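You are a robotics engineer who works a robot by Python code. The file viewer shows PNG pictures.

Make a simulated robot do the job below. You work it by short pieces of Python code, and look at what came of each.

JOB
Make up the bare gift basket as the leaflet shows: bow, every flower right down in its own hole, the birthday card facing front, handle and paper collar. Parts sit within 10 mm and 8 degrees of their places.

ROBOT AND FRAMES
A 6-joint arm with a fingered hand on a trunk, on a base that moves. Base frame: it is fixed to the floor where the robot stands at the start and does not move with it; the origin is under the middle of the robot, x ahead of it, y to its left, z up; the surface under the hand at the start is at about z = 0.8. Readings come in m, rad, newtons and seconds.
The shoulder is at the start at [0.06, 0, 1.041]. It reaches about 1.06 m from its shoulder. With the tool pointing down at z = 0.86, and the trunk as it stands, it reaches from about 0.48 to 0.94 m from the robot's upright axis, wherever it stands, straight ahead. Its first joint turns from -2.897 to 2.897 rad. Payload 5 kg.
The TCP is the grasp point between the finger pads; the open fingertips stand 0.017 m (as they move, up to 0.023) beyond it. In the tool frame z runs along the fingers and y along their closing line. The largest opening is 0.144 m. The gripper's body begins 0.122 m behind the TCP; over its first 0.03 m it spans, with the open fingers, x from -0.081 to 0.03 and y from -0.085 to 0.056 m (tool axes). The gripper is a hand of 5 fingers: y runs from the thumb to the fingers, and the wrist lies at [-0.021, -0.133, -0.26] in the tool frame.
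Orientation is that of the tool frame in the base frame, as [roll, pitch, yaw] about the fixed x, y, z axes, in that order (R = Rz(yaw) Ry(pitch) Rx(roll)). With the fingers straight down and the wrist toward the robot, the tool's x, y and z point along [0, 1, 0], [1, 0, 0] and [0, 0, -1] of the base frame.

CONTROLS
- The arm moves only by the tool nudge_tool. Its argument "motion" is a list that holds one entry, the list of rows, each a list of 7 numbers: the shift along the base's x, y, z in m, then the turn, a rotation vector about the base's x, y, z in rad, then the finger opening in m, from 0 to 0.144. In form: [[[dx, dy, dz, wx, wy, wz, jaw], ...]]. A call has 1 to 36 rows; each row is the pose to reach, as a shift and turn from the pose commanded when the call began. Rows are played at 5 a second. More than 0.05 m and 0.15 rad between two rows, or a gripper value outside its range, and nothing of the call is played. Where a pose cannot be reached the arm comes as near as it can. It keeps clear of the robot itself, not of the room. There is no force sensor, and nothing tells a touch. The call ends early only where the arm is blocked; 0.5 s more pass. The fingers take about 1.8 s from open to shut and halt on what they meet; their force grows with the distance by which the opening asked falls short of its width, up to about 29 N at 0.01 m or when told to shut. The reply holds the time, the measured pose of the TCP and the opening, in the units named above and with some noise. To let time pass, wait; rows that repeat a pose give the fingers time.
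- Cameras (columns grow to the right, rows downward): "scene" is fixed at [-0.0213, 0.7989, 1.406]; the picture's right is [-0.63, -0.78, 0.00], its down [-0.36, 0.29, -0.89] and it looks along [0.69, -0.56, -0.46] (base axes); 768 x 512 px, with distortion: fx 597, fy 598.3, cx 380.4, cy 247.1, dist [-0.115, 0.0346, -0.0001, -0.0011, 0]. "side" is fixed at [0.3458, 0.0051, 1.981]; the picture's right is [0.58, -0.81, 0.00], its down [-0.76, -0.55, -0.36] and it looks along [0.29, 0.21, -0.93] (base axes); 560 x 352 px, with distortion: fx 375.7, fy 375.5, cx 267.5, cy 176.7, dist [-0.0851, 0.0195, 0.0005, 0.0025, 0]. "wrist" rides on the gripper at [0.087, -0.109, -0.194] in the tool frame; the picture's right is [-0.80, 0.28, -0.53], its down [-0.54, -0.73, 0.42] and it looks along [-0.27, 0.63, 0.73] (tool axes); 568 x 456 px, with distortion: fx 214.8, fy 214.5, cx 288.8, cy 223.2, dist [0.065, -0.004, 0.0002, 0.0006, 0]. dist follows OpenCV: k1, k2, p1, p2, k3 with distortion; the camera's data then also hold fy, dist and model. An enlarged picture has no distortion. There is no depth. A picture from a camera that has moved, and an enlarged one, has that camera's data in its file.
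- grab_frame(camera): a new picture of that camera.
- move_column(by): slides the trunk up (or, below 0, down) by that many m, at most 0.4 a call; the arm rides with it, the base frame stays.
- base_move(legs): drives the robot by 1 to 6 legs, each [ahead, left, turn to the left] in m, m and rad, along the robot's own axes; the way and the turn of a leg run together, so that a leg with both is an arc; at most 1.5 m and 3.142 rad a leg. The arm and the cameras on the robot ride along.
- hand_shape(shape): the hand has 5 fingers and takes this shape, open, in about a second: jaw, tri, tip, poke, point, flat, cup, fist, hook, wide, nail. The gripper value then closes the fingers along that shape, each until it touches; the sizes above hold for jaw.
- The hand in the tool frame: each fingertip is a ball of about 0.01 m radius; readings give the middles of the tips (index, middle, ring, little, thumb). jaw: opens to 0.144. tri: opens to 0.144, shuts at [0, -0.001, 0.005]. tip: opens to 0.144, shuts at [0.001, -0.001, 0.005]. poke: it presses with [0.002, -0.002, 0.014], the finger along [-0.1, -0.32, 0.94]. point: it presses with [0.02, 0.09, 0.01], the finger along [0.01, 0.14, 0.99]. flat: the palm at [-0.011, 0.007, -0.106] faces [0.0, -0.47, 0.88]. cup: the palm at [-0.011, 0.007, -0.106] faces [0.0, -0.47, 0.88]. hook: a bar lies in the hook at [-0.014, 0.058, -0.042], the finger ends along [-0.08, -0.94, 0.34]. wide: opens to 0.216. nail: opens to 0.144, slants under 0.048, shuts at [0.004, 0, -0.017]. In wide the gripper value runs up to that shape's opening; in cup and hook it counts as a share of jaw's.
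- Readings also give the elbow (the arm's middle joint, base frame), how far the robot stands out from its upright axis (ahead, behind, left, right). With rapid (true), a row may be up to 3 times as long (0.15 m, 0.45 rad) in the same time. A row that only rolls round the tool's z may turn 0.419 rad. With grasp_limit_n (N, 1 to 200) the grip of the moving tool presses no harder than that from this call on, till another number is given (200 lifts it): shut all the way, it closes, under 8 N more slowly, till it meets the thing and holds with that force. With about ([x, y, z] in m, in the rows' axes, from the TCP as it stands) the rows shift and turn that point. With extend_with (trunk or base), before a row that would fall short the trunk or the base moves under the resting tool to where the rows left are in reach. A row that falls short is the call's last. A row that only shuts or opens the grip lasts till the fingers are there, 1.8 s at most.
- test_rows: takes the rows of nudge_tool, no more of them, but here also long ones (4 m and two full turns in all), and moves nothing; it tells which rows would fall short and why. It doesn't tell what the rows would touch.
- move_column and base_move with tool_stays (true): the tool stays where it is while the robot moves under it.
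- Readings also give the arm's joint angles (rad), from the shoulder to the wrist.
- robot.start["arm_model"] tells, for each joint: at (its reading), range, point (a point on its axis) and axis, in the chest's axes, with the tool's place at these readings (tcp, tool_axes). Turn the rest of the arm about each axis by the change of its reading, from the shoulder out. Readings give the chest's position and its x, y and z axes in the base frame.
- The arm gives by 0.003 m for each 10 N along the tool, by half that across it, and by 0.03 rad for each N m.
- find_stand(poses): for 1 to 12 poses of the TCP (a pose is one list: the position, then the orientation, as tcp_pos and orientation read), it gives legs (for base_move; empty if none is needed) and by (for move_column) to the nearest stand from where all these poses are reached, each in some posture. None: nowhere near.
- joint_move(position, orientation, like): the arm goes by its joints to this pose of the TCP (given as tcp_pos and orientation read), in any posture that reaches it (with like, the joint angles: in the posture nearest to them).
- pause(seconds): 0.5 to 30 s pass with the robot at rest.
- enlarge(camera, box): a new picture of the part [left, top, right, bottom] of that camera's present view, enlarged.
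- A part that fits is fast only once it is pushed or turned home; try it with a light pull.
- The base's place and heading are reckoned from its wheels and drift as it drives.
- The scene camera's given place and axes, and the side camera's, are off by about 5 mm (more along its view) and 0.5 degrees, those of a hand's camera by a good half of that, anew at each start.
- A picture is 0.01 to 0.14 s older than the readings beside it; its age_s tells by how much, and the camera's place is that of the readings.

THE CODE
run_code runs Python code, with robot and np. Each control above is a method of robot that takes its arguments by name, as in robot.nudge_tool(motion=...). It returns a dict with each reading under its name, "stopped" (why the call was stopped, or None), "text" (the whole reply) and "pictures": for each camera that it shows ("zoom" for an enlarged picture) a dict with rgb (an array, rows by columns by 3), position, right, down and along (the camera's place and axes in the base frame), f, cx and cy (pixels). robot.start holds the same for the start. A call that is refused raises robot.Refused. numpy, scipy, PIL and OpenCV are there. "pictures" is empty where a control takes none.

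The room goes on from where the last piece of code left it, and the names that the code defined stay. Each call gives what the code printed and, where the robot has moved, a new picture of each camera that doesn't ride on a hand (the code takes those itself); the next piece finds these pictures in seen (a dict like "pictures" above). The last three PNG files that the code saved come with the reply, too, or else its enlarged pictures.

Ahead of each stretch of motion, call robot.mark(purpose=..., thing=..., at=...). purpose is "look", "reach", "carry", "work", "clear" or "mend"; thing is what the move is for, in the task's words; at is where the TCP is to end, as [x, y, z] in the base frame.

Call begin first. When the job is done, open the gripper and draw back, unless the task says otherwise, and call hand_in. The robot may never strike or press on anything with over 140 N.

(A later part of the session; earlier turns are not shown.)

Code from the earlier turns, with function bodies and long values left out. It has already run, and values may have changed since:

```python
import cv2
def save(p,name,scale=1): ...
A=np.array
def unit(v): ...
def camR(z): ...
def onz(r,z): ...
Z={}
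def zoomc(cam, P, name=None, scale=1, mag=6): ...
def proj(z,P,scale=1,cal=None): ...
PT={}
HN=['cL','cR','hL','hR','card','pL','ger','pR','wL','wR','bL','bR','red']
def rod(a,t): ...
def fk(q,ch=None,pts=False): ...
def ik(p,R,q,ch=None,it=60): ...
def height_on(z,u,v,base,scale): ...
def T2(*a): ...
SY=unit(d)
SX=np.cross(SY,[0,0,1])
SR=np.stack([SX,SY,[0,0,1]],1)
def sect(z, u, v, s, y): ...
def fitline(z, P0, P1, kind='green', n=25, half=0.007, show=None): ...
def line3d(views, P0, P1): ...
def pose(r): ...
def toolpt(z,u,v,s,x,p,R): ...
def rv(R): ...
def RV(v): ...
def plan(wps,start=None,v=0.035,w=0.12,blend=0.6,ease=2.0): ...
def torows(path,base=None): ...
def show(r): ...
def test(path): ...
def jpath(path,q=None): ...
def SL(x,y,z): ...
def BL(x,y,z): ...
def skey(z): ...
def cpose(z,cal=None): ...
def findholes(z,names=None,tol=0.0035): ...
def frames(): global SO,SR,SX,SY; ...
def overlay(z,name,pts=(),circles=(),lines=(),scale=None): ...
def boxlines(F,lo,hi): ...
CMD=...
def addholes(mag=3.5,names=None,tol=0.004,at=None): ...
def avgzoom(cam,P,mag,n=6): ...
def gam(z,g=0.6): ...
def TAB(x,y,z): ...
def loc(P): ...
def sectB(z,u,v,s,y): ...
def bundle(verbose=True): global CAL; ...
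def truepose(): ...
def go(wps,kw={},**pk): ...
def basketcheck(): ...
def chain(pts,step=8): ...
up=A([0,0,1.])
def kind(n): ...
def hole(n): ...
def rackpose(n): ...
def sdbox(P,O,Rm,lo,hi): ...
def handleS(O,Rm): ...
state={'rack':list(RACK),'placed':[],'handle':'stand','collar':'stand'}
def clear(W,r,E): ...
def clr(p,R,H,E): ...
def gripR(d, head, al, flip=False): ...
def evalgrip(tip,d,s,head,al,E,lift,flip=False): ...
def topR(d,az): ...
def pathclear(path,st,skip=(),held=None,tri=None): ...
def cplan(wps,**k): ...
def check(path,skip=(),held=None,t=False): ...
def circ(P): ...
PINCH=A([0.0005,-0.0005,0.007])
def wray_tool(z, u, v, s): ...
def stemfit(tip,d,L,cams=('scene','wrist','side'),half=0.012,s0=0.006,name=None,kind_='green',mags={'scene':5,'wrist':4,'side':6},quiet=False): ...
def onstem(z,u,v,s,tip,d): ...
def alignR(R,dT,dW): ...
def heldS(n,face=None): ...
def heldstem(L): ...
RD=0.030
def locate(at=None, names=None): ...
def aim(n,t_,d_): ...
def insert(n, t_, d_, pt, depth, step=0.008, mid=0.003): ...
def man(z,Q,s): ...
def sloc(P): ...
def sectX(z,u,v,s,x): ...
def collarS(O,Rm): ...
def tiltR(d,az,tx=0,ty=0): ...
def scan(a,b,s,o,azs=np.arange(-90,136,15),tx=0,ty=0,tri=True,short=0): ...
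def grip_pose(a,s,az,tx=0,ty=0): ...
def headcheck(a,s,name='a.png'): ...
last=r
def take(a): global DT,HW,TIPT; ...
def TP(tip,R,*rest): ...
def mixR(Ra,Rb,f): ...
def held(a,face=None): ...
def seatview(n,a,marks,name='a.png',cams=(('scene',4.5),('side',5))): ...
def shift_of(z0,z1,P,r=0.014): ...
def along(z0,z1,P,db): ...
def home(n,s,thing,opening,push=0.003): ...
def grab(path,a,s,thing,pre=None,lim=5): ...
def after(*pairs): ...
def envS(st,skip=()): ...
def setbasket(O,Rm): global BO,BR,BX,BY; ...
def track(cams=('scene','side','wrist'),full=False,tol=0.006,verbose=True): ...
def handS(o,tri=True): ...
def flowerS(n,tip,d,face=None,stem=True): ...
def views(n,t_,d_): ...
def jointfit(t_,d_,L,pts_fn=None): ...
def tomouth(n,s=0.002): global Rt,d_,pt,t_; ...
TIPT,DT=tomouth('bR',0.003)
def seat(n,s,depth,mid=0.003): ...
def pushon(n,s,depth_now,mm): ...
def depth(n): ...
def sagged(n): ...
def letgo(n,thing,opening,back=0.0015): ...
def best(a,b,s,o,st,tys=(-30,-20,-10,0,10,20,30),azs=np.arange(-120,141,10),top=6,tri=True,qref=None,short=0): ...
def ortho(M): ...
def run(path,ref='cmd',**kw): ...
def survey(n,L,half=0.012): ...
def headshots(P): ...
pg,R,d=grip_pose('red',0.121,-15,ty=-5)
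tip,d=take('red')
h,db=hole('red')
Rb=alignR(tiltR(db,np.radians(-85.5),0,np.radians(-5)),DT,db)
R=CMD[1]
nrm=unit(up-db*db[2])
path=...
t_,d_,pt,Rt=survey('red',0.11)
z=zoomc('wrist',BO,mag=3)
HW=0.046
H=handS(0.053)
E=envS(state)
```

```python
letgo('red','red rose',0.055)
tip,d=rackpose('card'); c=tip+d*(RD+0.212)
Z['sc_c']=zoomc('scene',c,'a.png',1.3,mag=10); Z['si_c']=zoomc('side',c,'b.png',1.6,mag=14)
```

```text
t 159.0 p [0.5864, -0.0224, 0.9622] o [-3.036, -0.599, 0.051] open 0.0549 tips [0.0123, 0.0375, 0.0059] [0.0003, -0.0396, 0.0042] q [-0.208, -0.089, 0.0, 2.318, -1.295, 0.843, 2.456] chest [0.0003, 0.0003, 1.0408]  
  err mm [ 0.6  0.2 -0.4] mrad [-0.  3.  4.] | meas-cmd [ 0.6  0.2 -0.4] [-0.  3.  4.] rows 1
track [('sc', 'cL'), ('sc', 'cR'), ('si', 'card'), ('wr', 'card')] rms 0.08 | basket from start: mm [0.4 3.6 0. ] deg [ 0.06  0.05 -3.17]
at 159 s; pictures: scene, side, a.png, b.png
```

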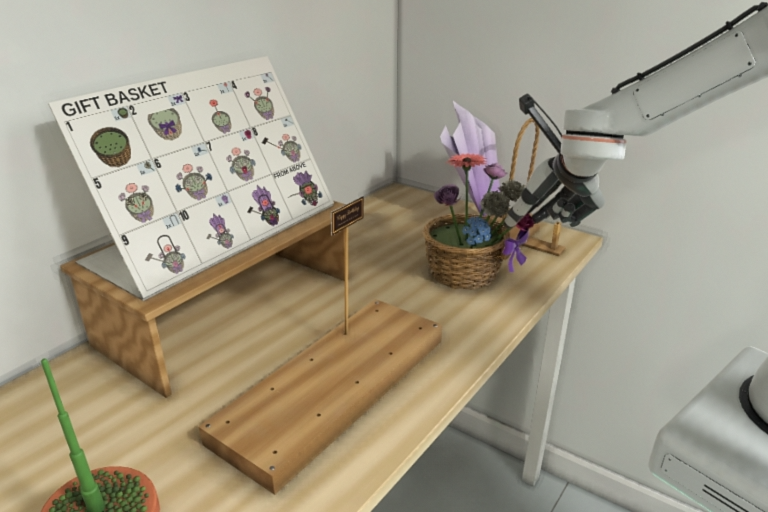

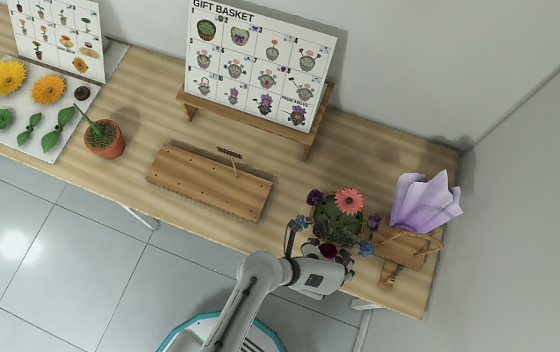

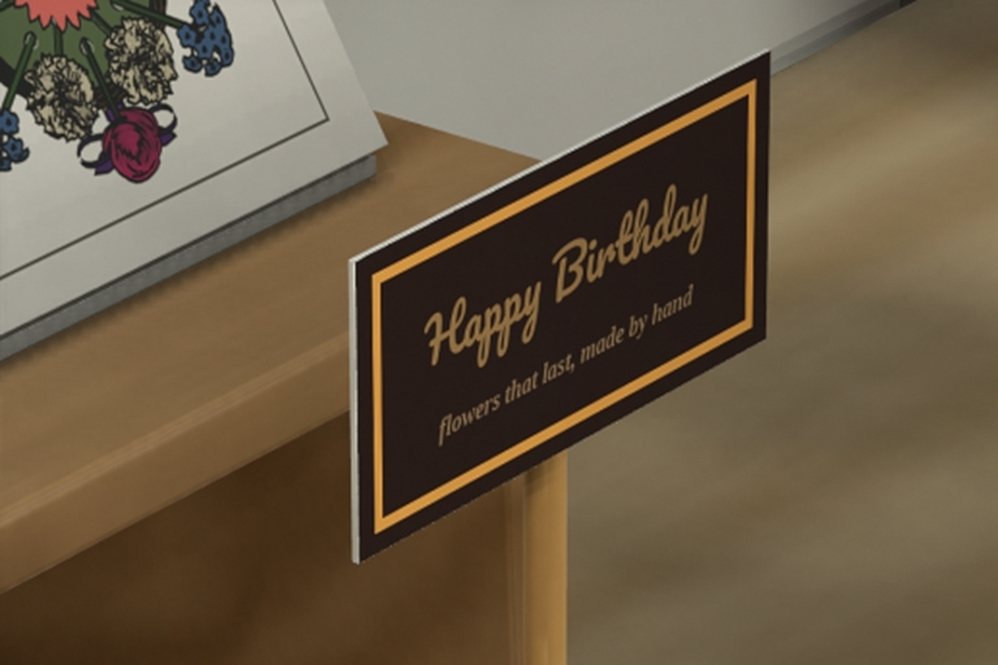

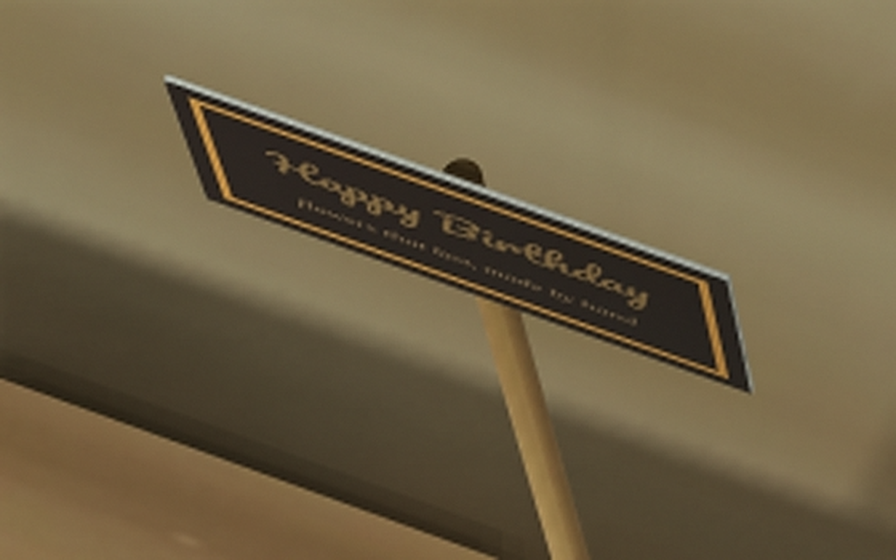

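```python
import inspect
sc,si=Z['sc_c'],Z['si_c']
C={}
for k,a,b in [('TL',(356,262),(165,79)),('TR',(770,51),(726,279)),('BL',(359,563),(207,196)),('BR',(766,338),(750,392))]:
    C[k],e=T2((sc,*a,1.3),(si,*b,1.6)); print(k,C[k].round(4),e)
tip,d=rackpose('card'); print(tip,d)
ctr=np.mean(list(C.values()),0); w=unit(C['TL']-C['TR']+C['BL']-C['BR']); hgt=unit(C['TL']+C['TR']-C['BL']-C['BR']); nrm=np.cross(w,hgt)
print('ctr',ctr,'s',(ctr-tip)@d-RD,'off',(ctr-tip-((ctr-tip)@d)*d)@SR*1000,'w',w,'h',hgt,'n',nrm,np.degrees(np.arctan2(nrm[1],nrm[0])))
print([k for k in Z.keys()]); print([k for k in PT.keys()])
print(last['text'][:1500])
import os; print(os.listdir('.'))
```

```text
TL [0.6182 0.3762 1.0669] 0.4
TR [0.6371 0.3052 1.067 ] 0.5
BL [0.6196 0.3766 1.0303] 0.3
BR [0.6384 0.3055 1.0304] 0.6
[0.6408 0.3441 0.8023] [-0.0372 -0.0098  0.9993]
ctr [0.6283 0.3409 1.0486] s 0.21664733156886487 off [-3.3975  0.0539 -0.1308] w [-0.2562  0.9666 -0.0012] h [-0.0371 -0.0103  0.9993] n [0.9659 0.256  0.0385] 14.844683235683515
['sc_b', 'si_b', 'wr_b', 'sc_L', 'sc_s', 'si_s', 'si_w', 'sc_r1', 'sc_r2', 'sc_r3', 'si_r1', 'si_r2', 'wr_r', 'si_L1', 'si_L2', 'si_L3', 'sc_L1', 'sc_L2', 'sc_L3', 'sc_L4', 'sc_L5', 'sc_L6', 'sc_f1', 'sc_f2', 'wr_p', 'sc_bow', 'si_bow', 'sc_pk', 'sc_h0', 'sc_h1', 'si_h1', 'sc_w', 'sc_hd', 'si_hd', 'w_bow1', 's_bow1', 'w_b2', 'w_st', 'w2', 's2', 'w3', 's3', 'w4', 's4', 's5', 'w5', 's6', 'w6', 's7', 'w7a', 'w7b', 's7b', 'w8', 's8', 'w9', 's9', 'sa', 'sb', 'sb2', 'v_scene', 'v_wrist', 'v_side', 'sx', 'sy', 'sc_c', 'si_c']
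['bL', 'bR', 'cL', 'cR', 'card', 'ger', 'hL', 'hR', 'k_b1', 'k_b2', 'k_card', 'k_e', 'k_ger', 'k_p1', 'k_p2', 'k_red', 'k_w1', 'k_w2', 'pL', 'pR', 'rBL', 'rBR', 'rFL', 'rFR', 'rcBL', 'rcBR', 'rcFL', 'rcFR', 'red', 'sBL', 'sBR', 'sFL', 'sFR', 'shL', 'shR', 'wL', 'wR', 'L_12BL', 'L_12TR', 'L_1BL', 'L_2TL', 'L_4BR', 'L_4TL', 'L_BR', 'L_TL', 'L_TR', 'pkBL', 'pkFL', 'pkFR', 'pkbFR', 'pkoFL', 'pkoFR', 'tailLi', 'tailLo']
clock: 159.0
tcp_pos: [0.5864, -0.0224, 0.9622]
orientation: [-3.036, -0.599, 0.051]
opening: 0.0549
shape: tri
fingertips: [[0.0123, 0.0375, 0.0059], [-0.013, 0.0381, 0.0048], [-0.0364, -0.0083, -0.0813], [-0.0516, -0.0131, -0.0898], [0.0003, -0.0396, 0.0042]]
joint angles: [-0.208, -0.089, 0.0, 2.318, -1.295, 0.843, 2.456]
elbow: [0.0689, 0.0035, 1.3967]
joints allow a turn about the tool's z of: [2.967, -0.698]
trunk travel left (down, up): [-0.45, 0.14]
robot x, y, heading: [-0.0032, 0.0031, -0.006]
stands out: [0.619, 0.319, 0.319, 0.319]
chest position: [0.0003, 0.0003, 1.0408]
chest axes: [[1.0, 0.0, -0.0005], [0.0, 1.0, -0.0005], [0.0005, 0.0005, 1.0]]
['now.json', '.link', '.new', 'a.png', '.mark', 'c.png', '.shown', 'printed.txt', 'pics', 'b.png']
at 159 s; pictures: none, as the robot has not moved
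```

```python
Lc=(PT['L_TL']+PT['L_BR'])/2; print(Lc,PT['L_TL'],PT['L_TR'],PT['L_BR'])
z=zoomc('scene',Lc,mag=3); save(cv2.resize(z['rgb'],None,fx=1.6,fy=1.6,interpolation=cv2.INTER_CUBIC),'a.png')
z=zoomc('side',Lc,mag=4); save(cv2.resize(z['rgb'],None,fx=2,fy=2,interpolation=cv2.INTER_CUBIC),'b.png')
z=robot.grab_frame(camera='scene')['pictures']['scene']; save(cv2.resize(z['rgb'],None,fx=1.6,fy=1.6,interpolation=cv2.INTER_CUBIC),'c.png')
```

```text
[0.859  0.4382 1.0826] [0.8706 0.6491 1.1961] [0.9745 0.2609 1.1959] [0.8474 0.2272 0.9691]
at 159 s; pictures: a.png, b.png, c.png
```

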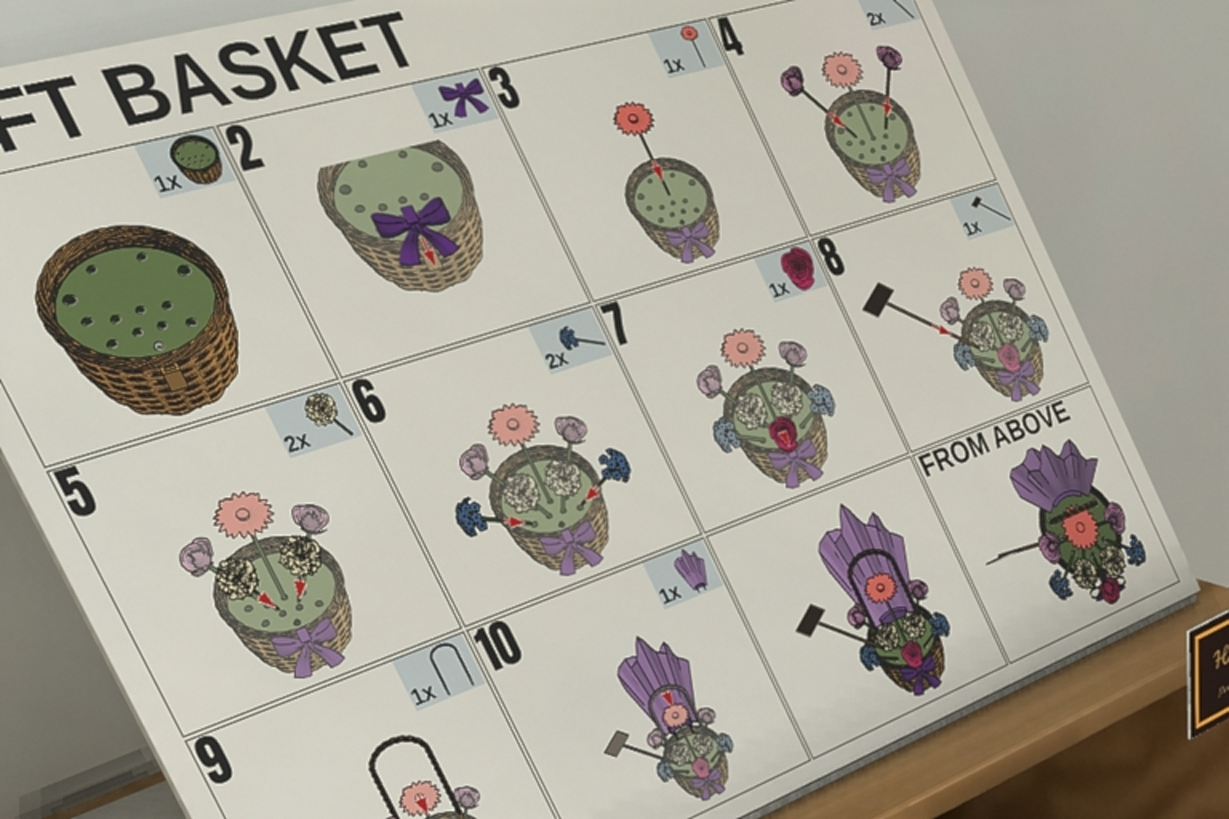

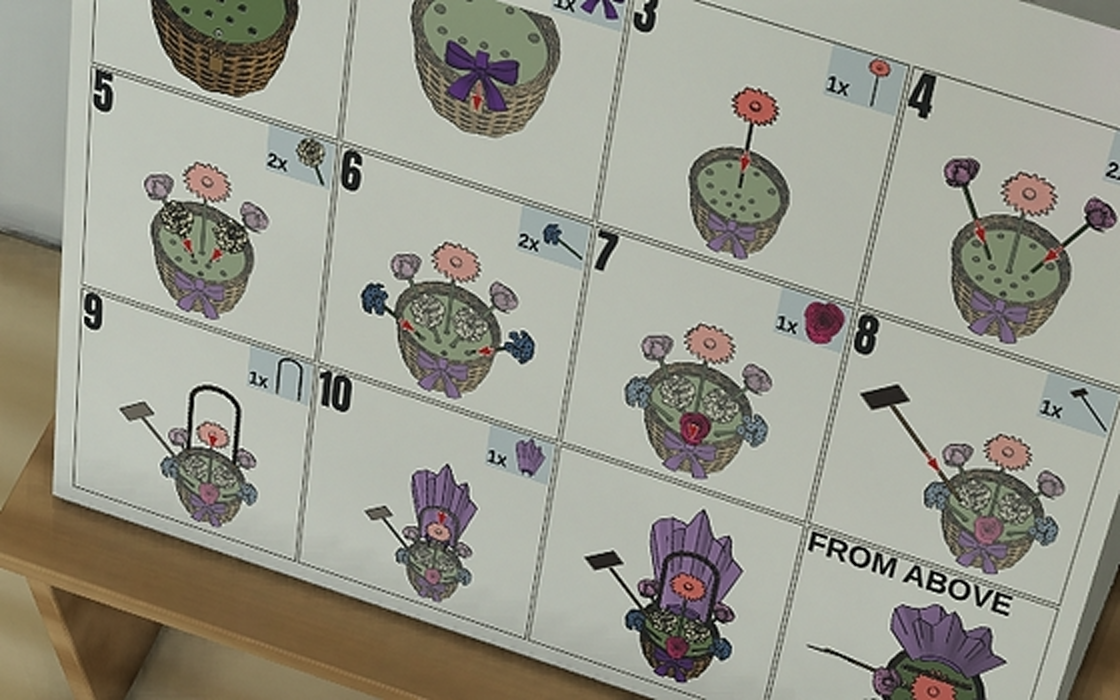

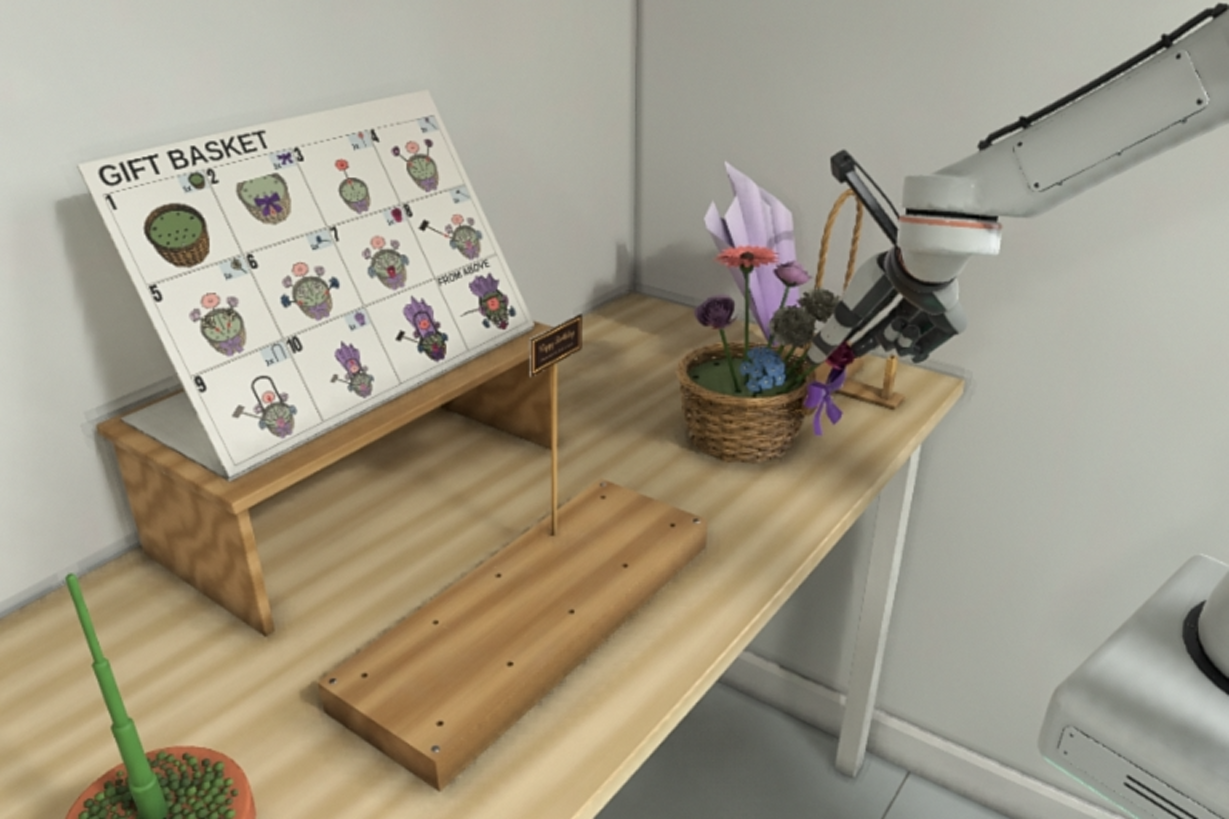

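```python
O=PT['L_TL']; ex=unit(PT['L_TR']-PT['L_TL']); ey=unit(PT['L_BR']-PT['L_TR']); W=np.linalg.norm(PT['L_TR']-PT['L_TL']); Hh=np.linalg.norm(PT['L_BR']-PT['L_TR']); print(W,Hh,ex@ey)
def rect(cam,u0,v0,u1,v1,mag,k=7000,n=8):
    c=O+ex*(u0+u1)/2+ey*(v0+v1)/2; z=avgzoom(cam,c,mag,n)
    U,V=np.meshgrid(np.arange(u0,u1,1/k),np.arange(v0,v1,1/k)); q=proj(z,O+U[...,None]*ex+V[...,None]*ey).astype(np.float32)
    return cv2.remap(z['rgb'],q[...,0],q[...,1],cv2.INTER_CUBIC)
a=rect('scene',W*0.75,Hh-0.10,W,Hh,6); b=rect('side',W*0.75,Hh-0.10,W,Hh,6); save(np.hstack([a,b]),'a.png')
a=rect('scene',W*0.5,Hh-0.10,W*.75,Hh,6); b=rect('side',W*0.5,Hh-0.10,W*.75,Hh,6); save(np.hstack([a,b]),'b.png')
a=rect('scene',W*0.25,Hh-0.10,W*.5,Hh,6); b=rect('scene',0,Hh-0.10,W*.25,Hh,6); save(np.hstack([b,a]),'c.png')
```

```text
0.4018707570993581 0.26208318625068167 -0.0007690483977464883
at 159 s; pictures: a.png, b.png, c.png
```

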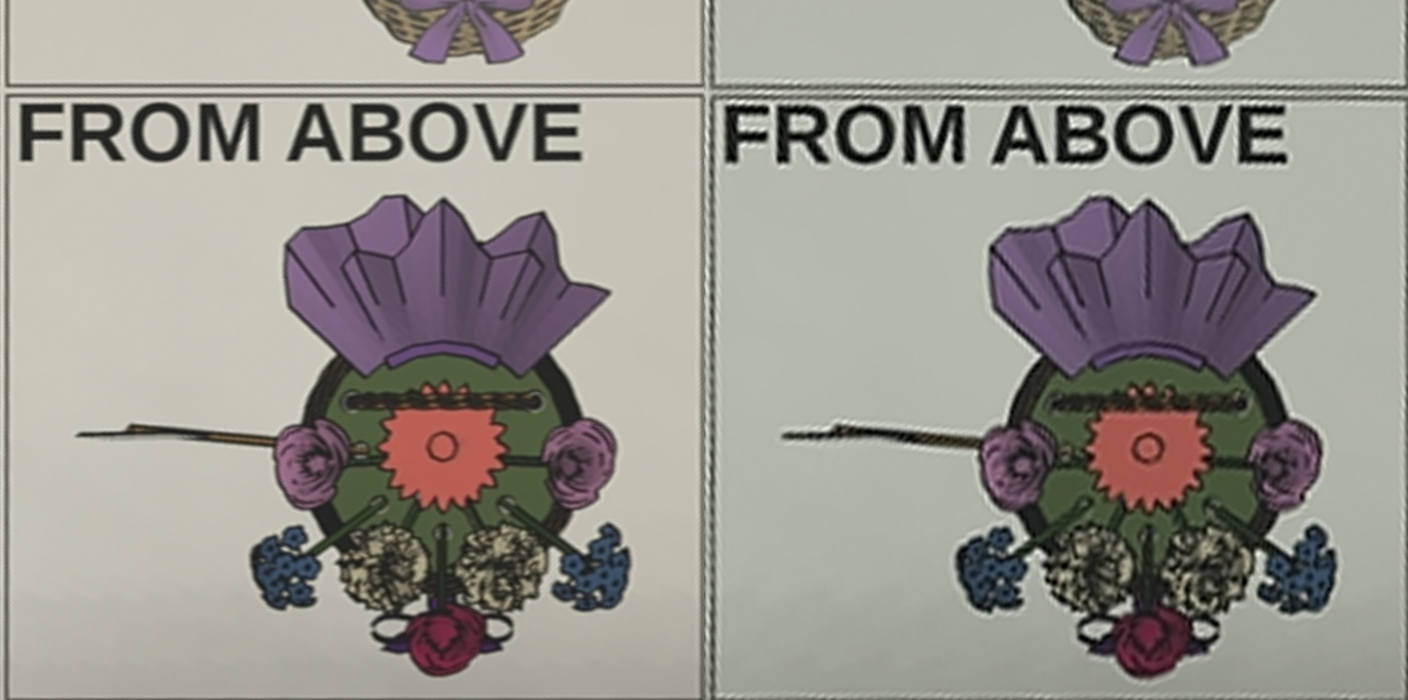

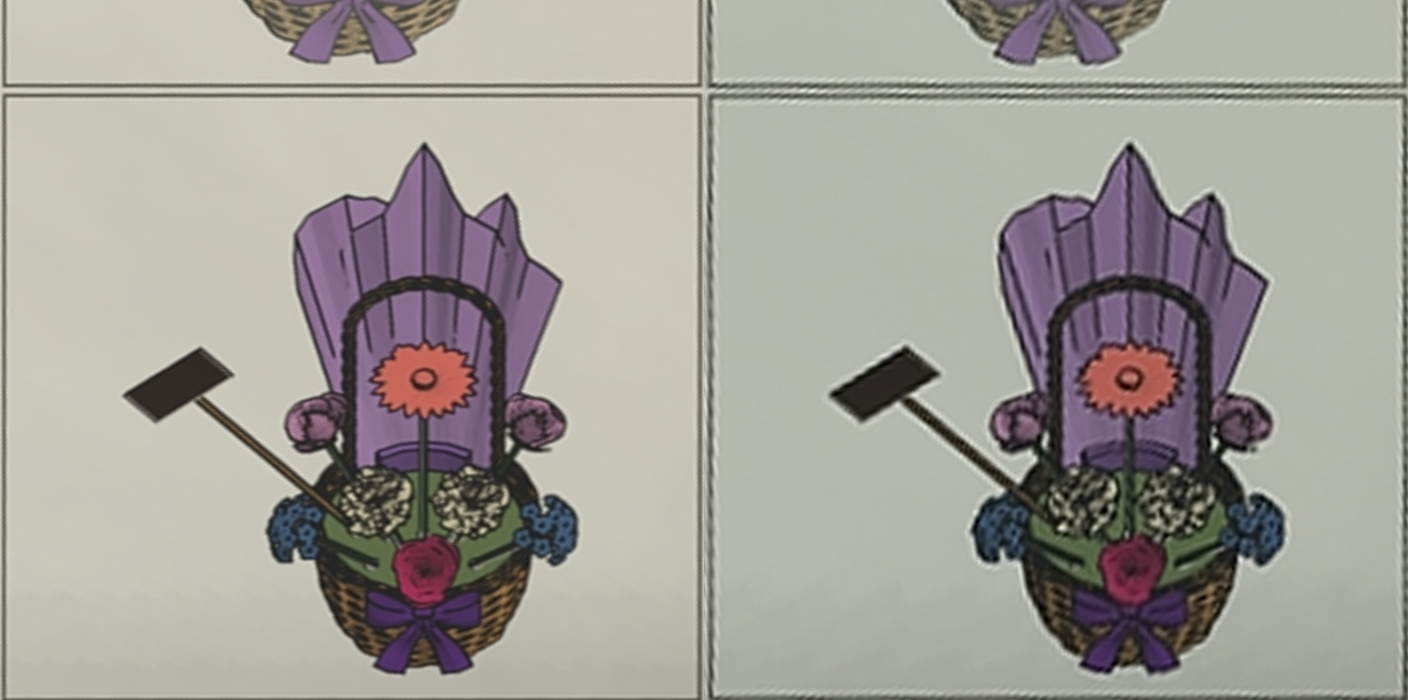

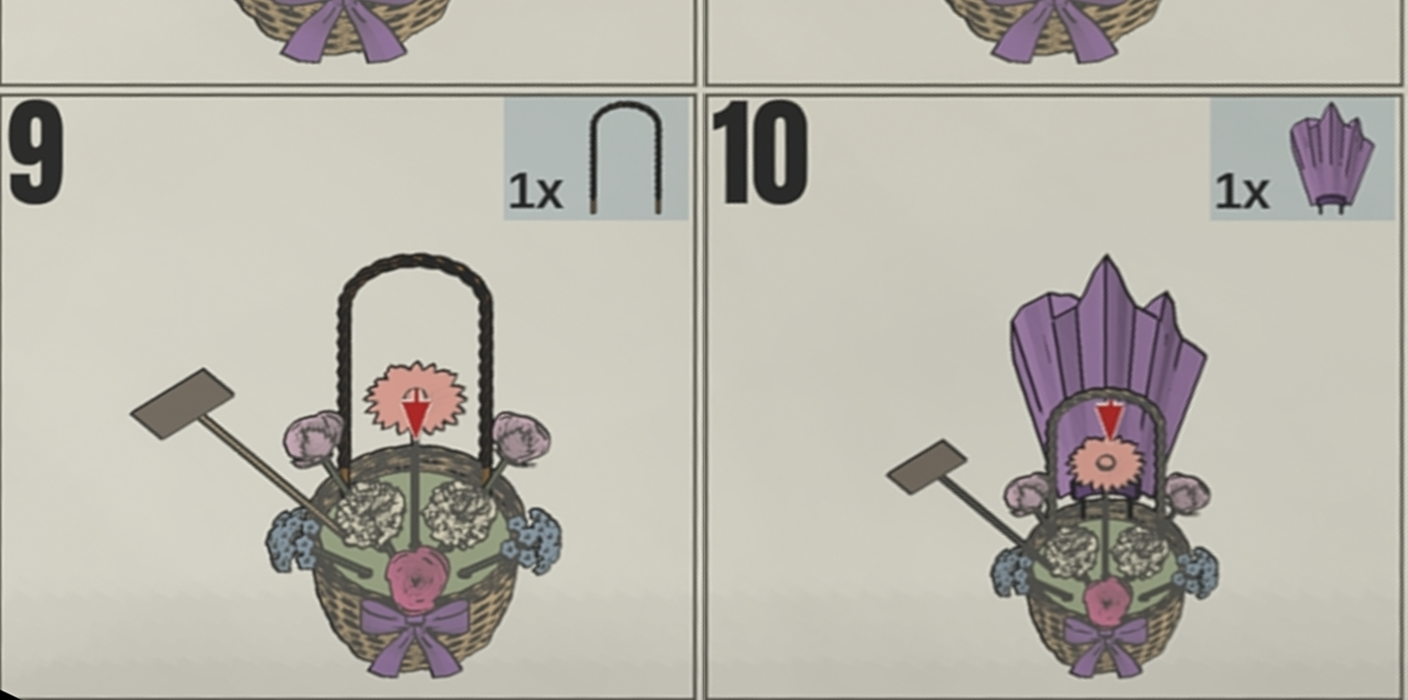

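```python
print('stick top s',(onstem(si,462,175,1.6,tip,d)-tip)@d-RD)
h,db=hole('red'); p0,R0=CMD[0].copy(),CMD[1].copy()
tip,d=rackpose('card'); sC=0.214
Rg=topR(d,np.radians(14.8)); pg=tip+d*(RD+sC)-Rg[:,1]*0.0034-Rg@PINCH
print(pg,Rg[:,1]@nrm)
p1=p0+db*0.058
wps=[(p1,R0,0.055,0.016),(A([0.545,0.03,1.10]),mixR(R0,Rg,0.3),0.05),(A([0.59,0.22,1.135]),mixR(R0,Rg,0.85),0.045),(pg+d*0.062,Rg,0.04),(pg,Rg,0.04,0.014)]
path=cplan(wps); check(path,skip=('card',),t=True); print(pathclear(path,state))
# at the basket
hc,dc=hole('card'); n_t=unit(BX-(BX@dc)*dc); Rb=np.stack([np.cross(n_t,-dc),n_t,-dc],1)
pb=hc+dc*(RD+sC-depth('card'))-Rb[:,1]*0.0034-Rb@PINCH
print(pb,depth('card'),np.degrees(rv(topR(dc,np.arctan2(BX[1],BX[0]))@Rb.T)))
for s in (0,0.06): print(ik(pb+dc*s,Rb,jpath(path)[-1,:7]))
```

```text
stick top s 0.22800146773756022
[0.6288 0.3404 1.053 ] 0.9999983269460307
rows 27 clear [2, 2, 5, 16, 27, 34, 45, 60, 70, 77, 79, 84, 93, 100, 105, 114, 127, 143, 130, 109, 91, 82, 80, 79, 79, 78, 78]
ik err 0.0000 max dq [0.04 0.08 0.   0.08 0.06 0.04 0.17] end [-0.58  0.22  0.    1.62 -0.53  0.78  0.3 ] min|q5| 0.78
every row is in reach
[2, 2, 5, 16, 27, 34, 45, 60, 70, 77, 79, 84, 93, 100, 105, 114, 102, 80, 56, 42, 37, 32, 22, 13, 10, 10, 10]
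[0.6695 0.187  1.0291] 0.04614832673619565 [-0.1134  0.9005  1.0217]
(array([-0.6071,  0.3669,  0.    ,  1.5778, -1.3245,  1.2178,  0.2887]), 1.7159239247272489e-06)
(array([-0.6681,  0.3943,  0.    ,  1.4275, -1.3209,  1.3634,  0.1627]), 2.33477634854512e-06)
at 159 s; pictures: scene, side
```

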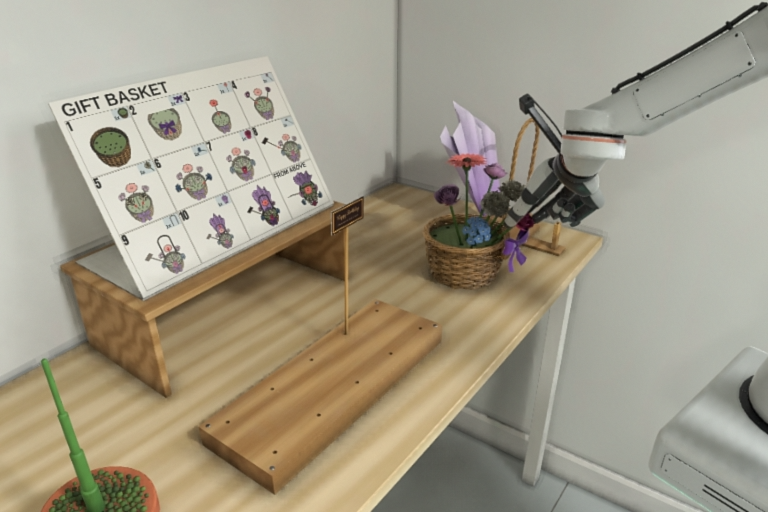

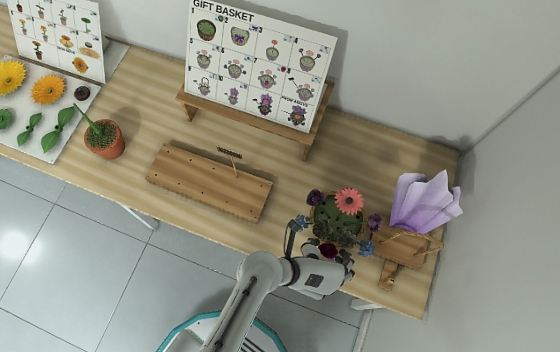

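```python
robot.mark(purpose='reach',thing='birthday card',at=pg.tolist())
r=run(path); print(r['stopped'],last['tcp_pos'],last['fingertips'])
c=tip+d*(RD+sC)
z1=zoomc('scene',c,mag=7); z2=zoomc('wrist',c,mag=4); z3=zoomc('side',c,mag=7)
save(np.hstack([z1['rgb'],cv2.resize(z2['rgb'],(642,512))]),'a.png'); save(cv2.resize(z3['rgb'],None,fx=1.5,fy=1.5),'b.png'); track()
```

```text
t 165.4 p [0.6279, 0.3401, 1.0543] o [3.103, 0.006, 1.832] open 0.0424 tips [0.0127, 0.0301, 0.0058] [0.0004, -0.0326, 0.0036] q [-0.578, 0.209, 0.0, 1.625, -0.531, 0.784, 0.3] chest [0.0004, 0.0013, 1.0407]  
  err mm [-0.9 -0.3  1.3] mrad [-6. -2.  3.] | meas-cmd [-0.9 -0.3  1.3] [-6. -2.  3.] rows 27
None [0.6279, 0.3401, 1.0543] [[0.0127, 0.0301, 0.0058], [-0.013, 0.0311, 0.0043], [-0.035, -0.0099, -0.0794], [-0.0529, -0.0108, -0.0891], [0.0004, -0.0326, 0.0036]]
track [('sc', 'cL'), ('sc', 'cR'), ('si', 'card'), ('wr', 'cR')] rms 0.03 | basket from start: mm [0.4 3.5 0. ] deg [ 0.06  0.05 -3.14]
at 165 s; pictures: scene, side, a.png, b.png
```

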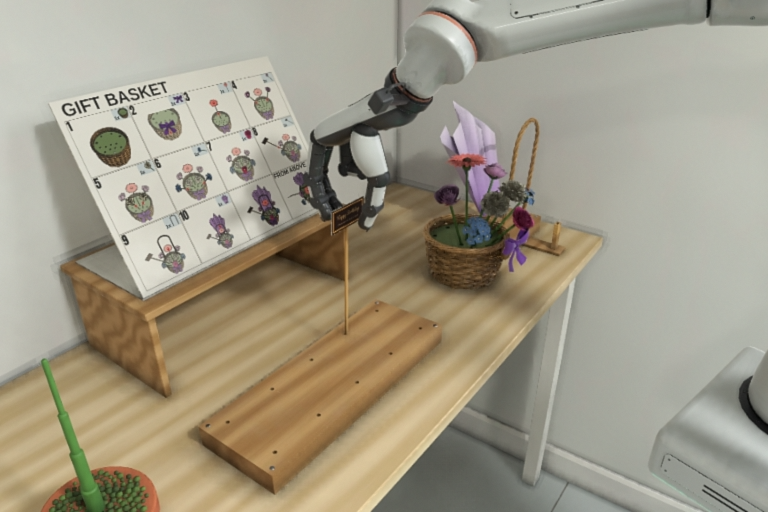

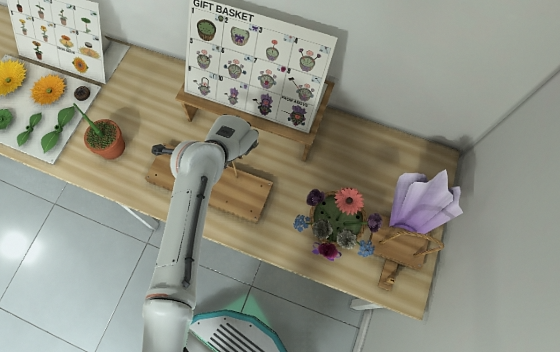

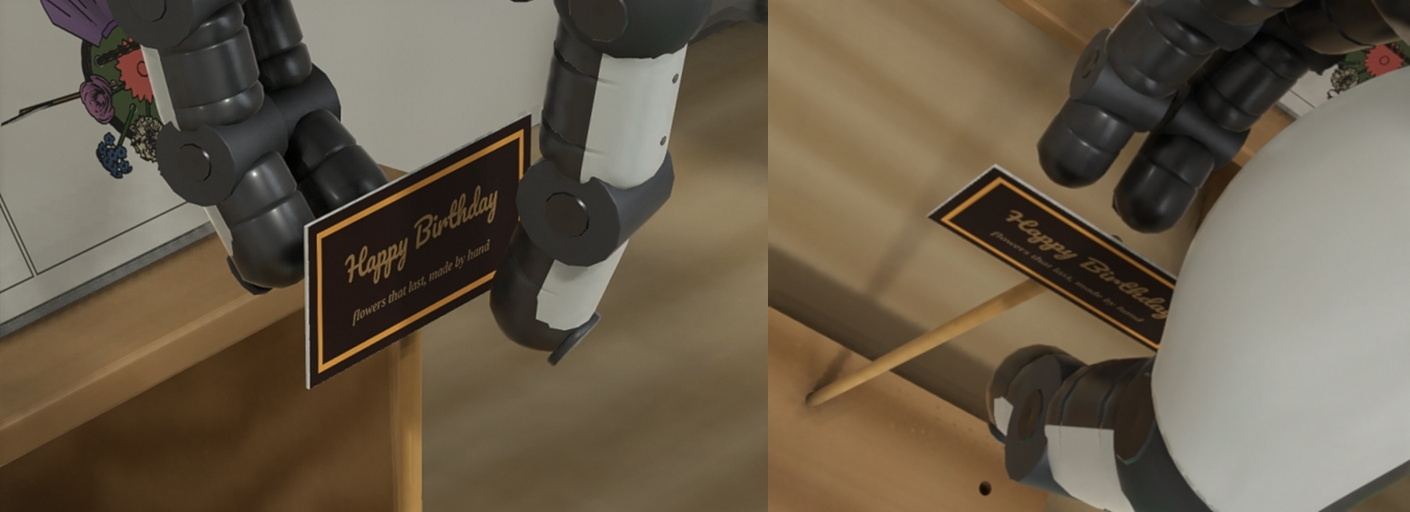

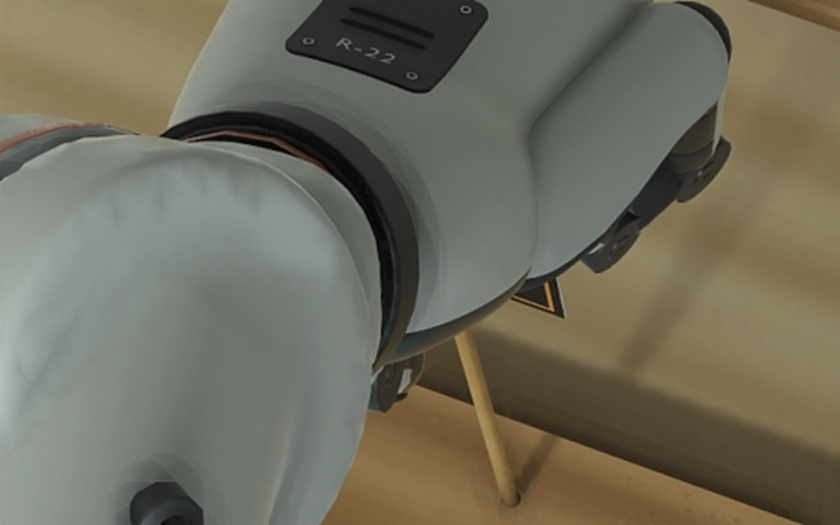

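```python
run([(CMD[0],CMD[1],0.0)]*3,grasp_limit_n=7); print(last['fingertips'])
z1=zoomc('scene',c,mag=7); z2=zoomc('wrist',c,mag=4); Z['cw0']=z2; Z['cs0']=z1
save(np.hstack([z1['rgb'],cv2.resize(z2['rgb'],(642,512))]),'a.png')
def woodline(z,P0,P1,n=60,half=0.0055,wmin=0.0035,wmax=0.0075,th=0.05):
    im=cv2.GaussianBlur(z['rgb'].astype(np.float32),(0,0),1)
    sc=(im[...,0]-im[...,2])/(im.sum(2)/3+10)
    a,b=proj(z,P0),proj(z,P1); t=unit(b-a); nn=A([-t[1],t[0]]); o,_=cpose(z); pts=[];ws=[]
    for s in np.linspace(0,1,n):
        P=P0+(P1-P0)*s; c=proj(z,P); k=z['f']/((P-o)@camR(z)[:,2]); L=half*k+3
        ss=np.arange(-L,L,0.25); xy=c+ss[:,None]*nn
        if xy.min()<1 or xy[:,0].max()>im.shape[1]-2 or xy[:,1].max()>im.shape[0]-2: continue
        v=np.mean([cv2.remap(im,(xy+t*q)[None,:,0].astype(np.float32),(xy+t*q)[None,:,1].astype(np.float32),cv2.INTER_LINEAR)[0] for q in np.arange(-3,4)],0)
        g=np.linalg.norm(np.gradient(v,axis=0),axis=1)*4; best_=None
        for w in np.arange(int(wmin*k*4),min(int(wmax*k*4),len(ss)-3)):
            m=np.sqrt(g[:-w]*g[w:]); i=m.argmax()
            if best_ is None or m[i]>best_[0]: best_=(m[i],i,w)
        if best_ is None: continue
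        m,i,w=best_; col=v[i+w//2]
        if m<2.0 or (col[0]-col[2])/(col.mean()+10)<0.5: continue
        pts.append(c+nn*(ss[i]+ss[i+w])/2); ws.append(w*0.25/k)
    return A(pts),A(ws)
for cam,mag in [('scene',4),('wrist',4),('side',6)]:
    z=zoomc(cam,tip+d*0.12,mag=mag); p_,w_=woodline(z,tip+d*0.035,tip+d*0.2); print(cam,len(p_),np.percentile(w_,[10,50,90]).round(4) if len(w_) else '')
    if len(p_): 
        a_,b_=proj(z,tip),proj(z,tip+d*0.2); t=unit(b_-a_); print(((p_-a_)@A([-t[1],t[0]])).round(1))
```

```text
t 167.9 p [0.628, 0.3389, 1.0532] o [3.103, 0.006, 1.832] open 0.0001 tips [0.0117, 0.0062, 0.0052] [-0.0002, -0.0103, 0.0038] q [-0.576, 0.209, 0.0, 1.625, -0.529, 0.782, 0.3] chest [0.0006, 0.0013, 1.0406]  
  err mm [-0.8 -1.5  0.2] mrad [-6. -2.  3.] | meas-cmd [-0.8 -1.5  0.2] [-6. -2.  3.] rows 3
[[0.0117, 0.0062, 0.0052], [-0.0121, 0.0091, 0.0051], [-0.0353, -0.0103, -0.0837], [-0.0506, -0.0117, -0.0934], [-0.0002, -0.0103, 0.0038]]
scene 60 [0.0035 0.0048 0.0053]
[-2.2 -2.1 -0.3 -0.3 -0.4  0.2  0.   0.3  2.   2.1  0.1  0.2  0.3  0.4  0.1  0.4  0.2  0.2  0.3  0.   0.1  0.1 -0.   0.1  0.6  0.6  2.   2.   0.5
  0.7  1.   0.6  1.   2.6  2.6  1.1  1.   1.2  1.   0.5  1.1  0.9  3.1  2.8  2.8  2.8  3.   3.   3.7  3.3  3.2  3.5  3.4  3.5  3.3  3.4  3.5  3.8
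  3.9  4. ]
wrist 60 [0.0035 0.0051 0.0052]
[-1.3 -1.4  2.9  2.7  2.8  2.9  2.7  2.8  2.9  3.   3.1  3.1  3.1  3.   3.3  5.4  5.6  5.4  5.5  5.5  5.6  5.6  5.5  5.5  2.3  3.2  3.5  3.7  3.6
  3.8  3.8  4.   4.   4.   4.2  4.3  4.2  4.3  4.3  4.2  4.5  4.5  7.   7.   4.8  7.3  7.2  4.9  5.   5.   5.4  5.3  5.3  5.4  5.7  5.5  5.5  5.5
  5.3  5.4]
side 50 [0.0034 0.0035 0.005 ]
[ 7.8  8.3 -0.2 -0.4 -1.  -0.9 -1.  -1.3 -1.3 -0.2 -0.1 -1.5 -1.6 -1.6 -1.6 -1.6 -1.6 -1.7 -1.7 -1.7 -1.7 -1.8 -1.8 -1.8 -1.8 -1.7 -0.1 -0.2 -0.3
 -0.2 -0.4 -0.5 -0.4 -0.6 -0.5 -0.5 -2.3 -2.3 -2.3 -2.3 -2.4 -0.8 -0.8 -2.3 -2.3 -2.4 -2.4 -2.4 -2.4 -2.6]
at 168 s; pictures: scene, side, a.png
```

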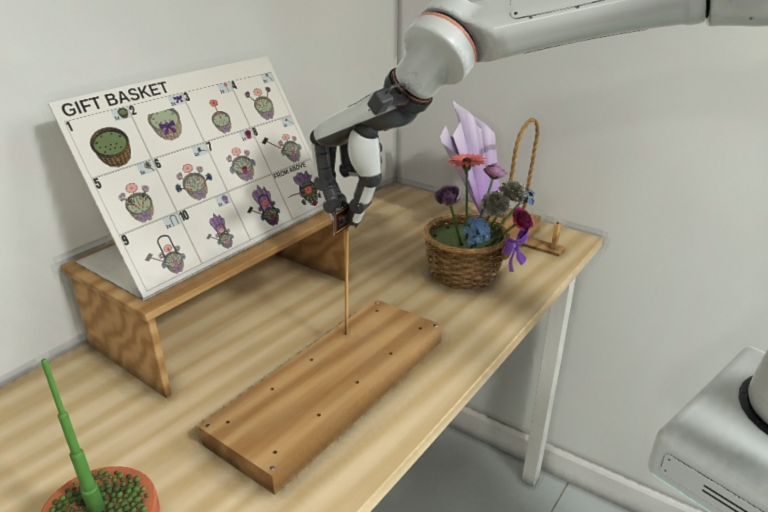

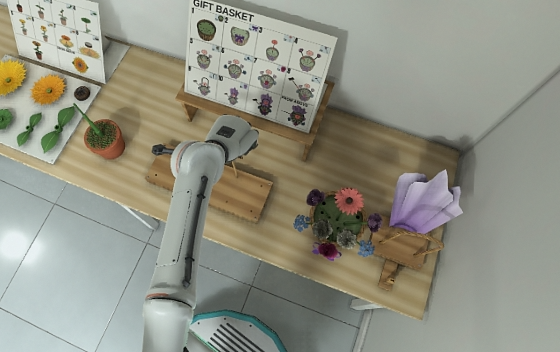

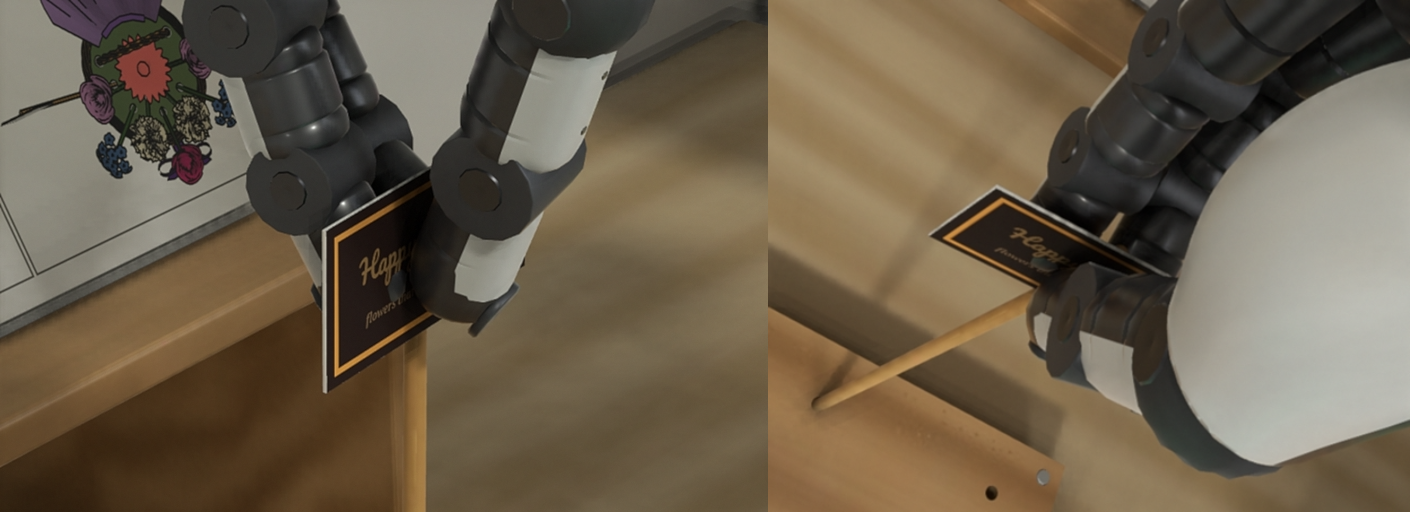

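```python
take('card'); print(TIPT,DT,HW)
NT=(RV(d*np.radians(5))@nrm)@CMD[1]      # card's back normal in the tool frame
hc,dc=hole('card')
n_t=unit(BX-(BX@dc)*dc); n_min=topR(dc,np.arctan2(BX[1],BX[0]))[:,1]; n_t=unit(n_t+n_min)
def frameR(d_,n_): 
    n_=unit(n_-(n_@d_)*d_); return np.stack([n_,np.cross(d_,n_),d_],1)
Rb=frameR(dc,n_t)@frameR(DT,NT).T
upp=unit(up-(up@dc)*dc)
hov=hc+dc*0.042+upp*0.007
Rg=CMD[1].copy()
wps=[TP(tip+d*0.05,Rg,0.016),TP(A([0.655,0.235,0.895]),mixR(Rg,Rb,0.42)),TP(hc+dc*0.075+upp*0.007+BY*0.012,Rb),TP(hov,Rb,0.014)]
path=cplan(wps,w=0.09)
Hs=np.r_[flowerS('card',TIPT,DT,face=NT),heldstem(0.03)]
check(path,held=Hs,t=True)
print(A([loc(p+R@TIPT) for p,R,j in path]).round(3)); print(A([p for p,R,j in path]).round(3)[::3])
E=envS(state)
for s in np.arange(0,0.12,0.01): print(int(s*1000),round(float(clear((hc+dc*s)[None],A([0.0025]),E).min())*1000,1),end=' | ')
```

```text
[0.0005 0.0029 0.251 ] [-0. -0. -1.] 0.0001
rows 17 clear [-18, -22, -9, 5, 18, 29, 41, 53, 63, 80, 65, 46, 32, 24, 13, 7, 6]
ik err 0.0000 max dq [0.02 0.04 0.   0.05 0.11 0.1  0.03] end [-0.7   0.41  0.    1.35 -1.38  1.47  0.17] min|q5| 0.79
every row is in reach
[[ 19.8 344.3 -69.7]
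 [ 19.4 344.3 -58.6]
 [ 18.8 344.2 -43.3]
 [ 18.  340.2 -28.7]
 [ 16.6 321.  -17. ]
 [ 14.6 291.5  -6. ]
 [ 12.1 261.2   6.5]
 [ 10.2 231.8  17.8]
 [  9.6 203.9  25.1]
 [  9.3 177.   32.2]
 [  8.7 151.1  40.8]
 [  7.9 126.5  50.5]
 [  7.  106.6  55.9]
 [  6.3  93.6  51.4]
 [  5.6  82.6  43.6]
 [  5.1  74.8  37.9]
 [  5.   72.2  36. ]]
[[0.629 0.34  1.057]
 [0.627 0.339 1.098]
 [0.633 0.315 1.127]
 [0.644 0.293 1.13 ]
 [0.657 0.271 1.122]
 [0.662 0.243 1.101]]
0 -2.4 | 10 5.0 | 20 6.9 | 30 -0.5 | 40 0.2 | 50 8.0 | 60 17.3 | 70 27.0 | 80 36.8 | 90 34.0 | 100 29.9 | 110 28.3 |
at 168 s; pictures: scene, side
```

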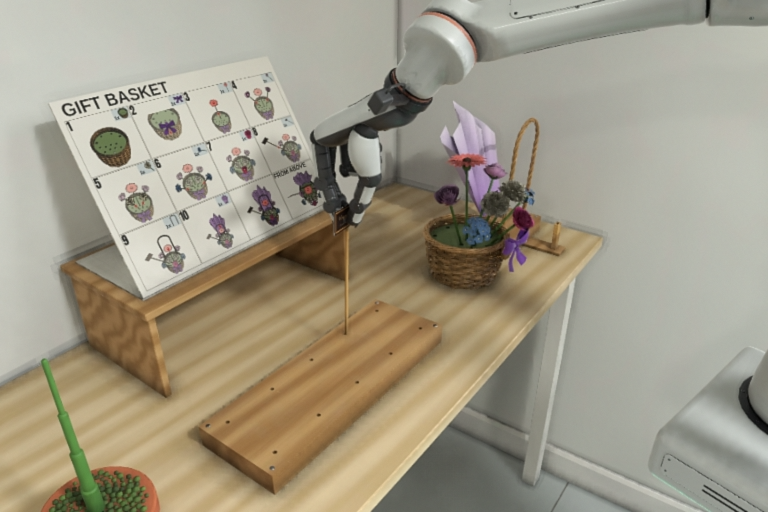

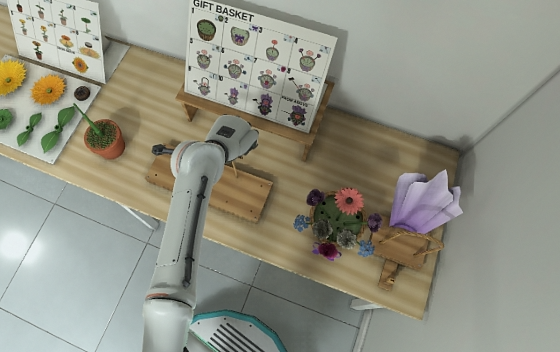

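```python
hov=hc+dc*0.046+upp*0.009
wps=[TP(tip+d*0.052,Rg,0.015),TP(A([0.655,0.235,0.90]),mixR(Rg,Rb,0.42),0.03),TP(hc+dc*0.075+upp*0.009+BY*0.012,Rb,0.025),TP(hov,Rb,0.014)]
path=cplan(wps,w=0.085); check(path,held=Hs)
robot.mark(purpose='carry',thing='birthday card',at=(hc-dc*depth('card')-Rb@TIPT).tolist())
r=run(path); print(last['fingertips']); track(); pt,Rt=truepose(); t0,d0=pt+Rt@TIPT,Rt@DT
for cam,mag,nm in [('scene',3.6,'a.png'),('wrist',3,'b.png'),('side',4,'c.png')]:
    z=zoomc(cam,t0+d0*0.11,mag=mag); overlay(gam(z,.8),nm,pts=[t0+d0*s for s in (0,.05,.1,.15,.2)],lines=[(hc,hc+dc*0.25)])
```

```text
rows 17 clear [-18, -22, -9, 5, 18, 30, 42, 54, 64, 78, 73, 53, 35, 25, 18, 11, 10]
ik err 0.0000 max dq [0.02 0.04 0.   0.05 0.11 0.1  0.03] end [-0.7   0.41  0.    1.34 -1.38  1.48  0.16] min|q5| 0.79
t 171.8 p [0.6635, 0.2423, 1.1038] o [3.141, 0.724, 1.694] open 0.0001 tips [0.0124, 0.0062, 0.0052] [-0.0002, -0.0103, 0.0038] q [-0.7, 0.41, 0.0, 1.342, -1.379, 1.473, 0.161] chest [0.0005, 0.0015, 1.0407]  
  err mm [ 1.   1.2 -0.1] mrad [ 2.  2. -0.] | meas-cmd [ 1.   1.2 -0.1] [ 2.  2. -0.] rows 17
[[0.0124, 0.0062, 0.0052], [-0.0121, 0.0091, 0.0051], [-0.0367, -0.0068, -0.0922], [-0.0521, -0.0073, -0.1001], [-0.0002, -0.0103, 0.0038]]
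track [('sc', 'cL'), ('si', 'card'), ('wr', 'cR')] rms 0.04 | basket from start: mm [0.4 3.6 0. ] deg [ 0.06  0.05 -3.16]
at 172 s; pictures: scene, side, a.png, b.png, c.png
```

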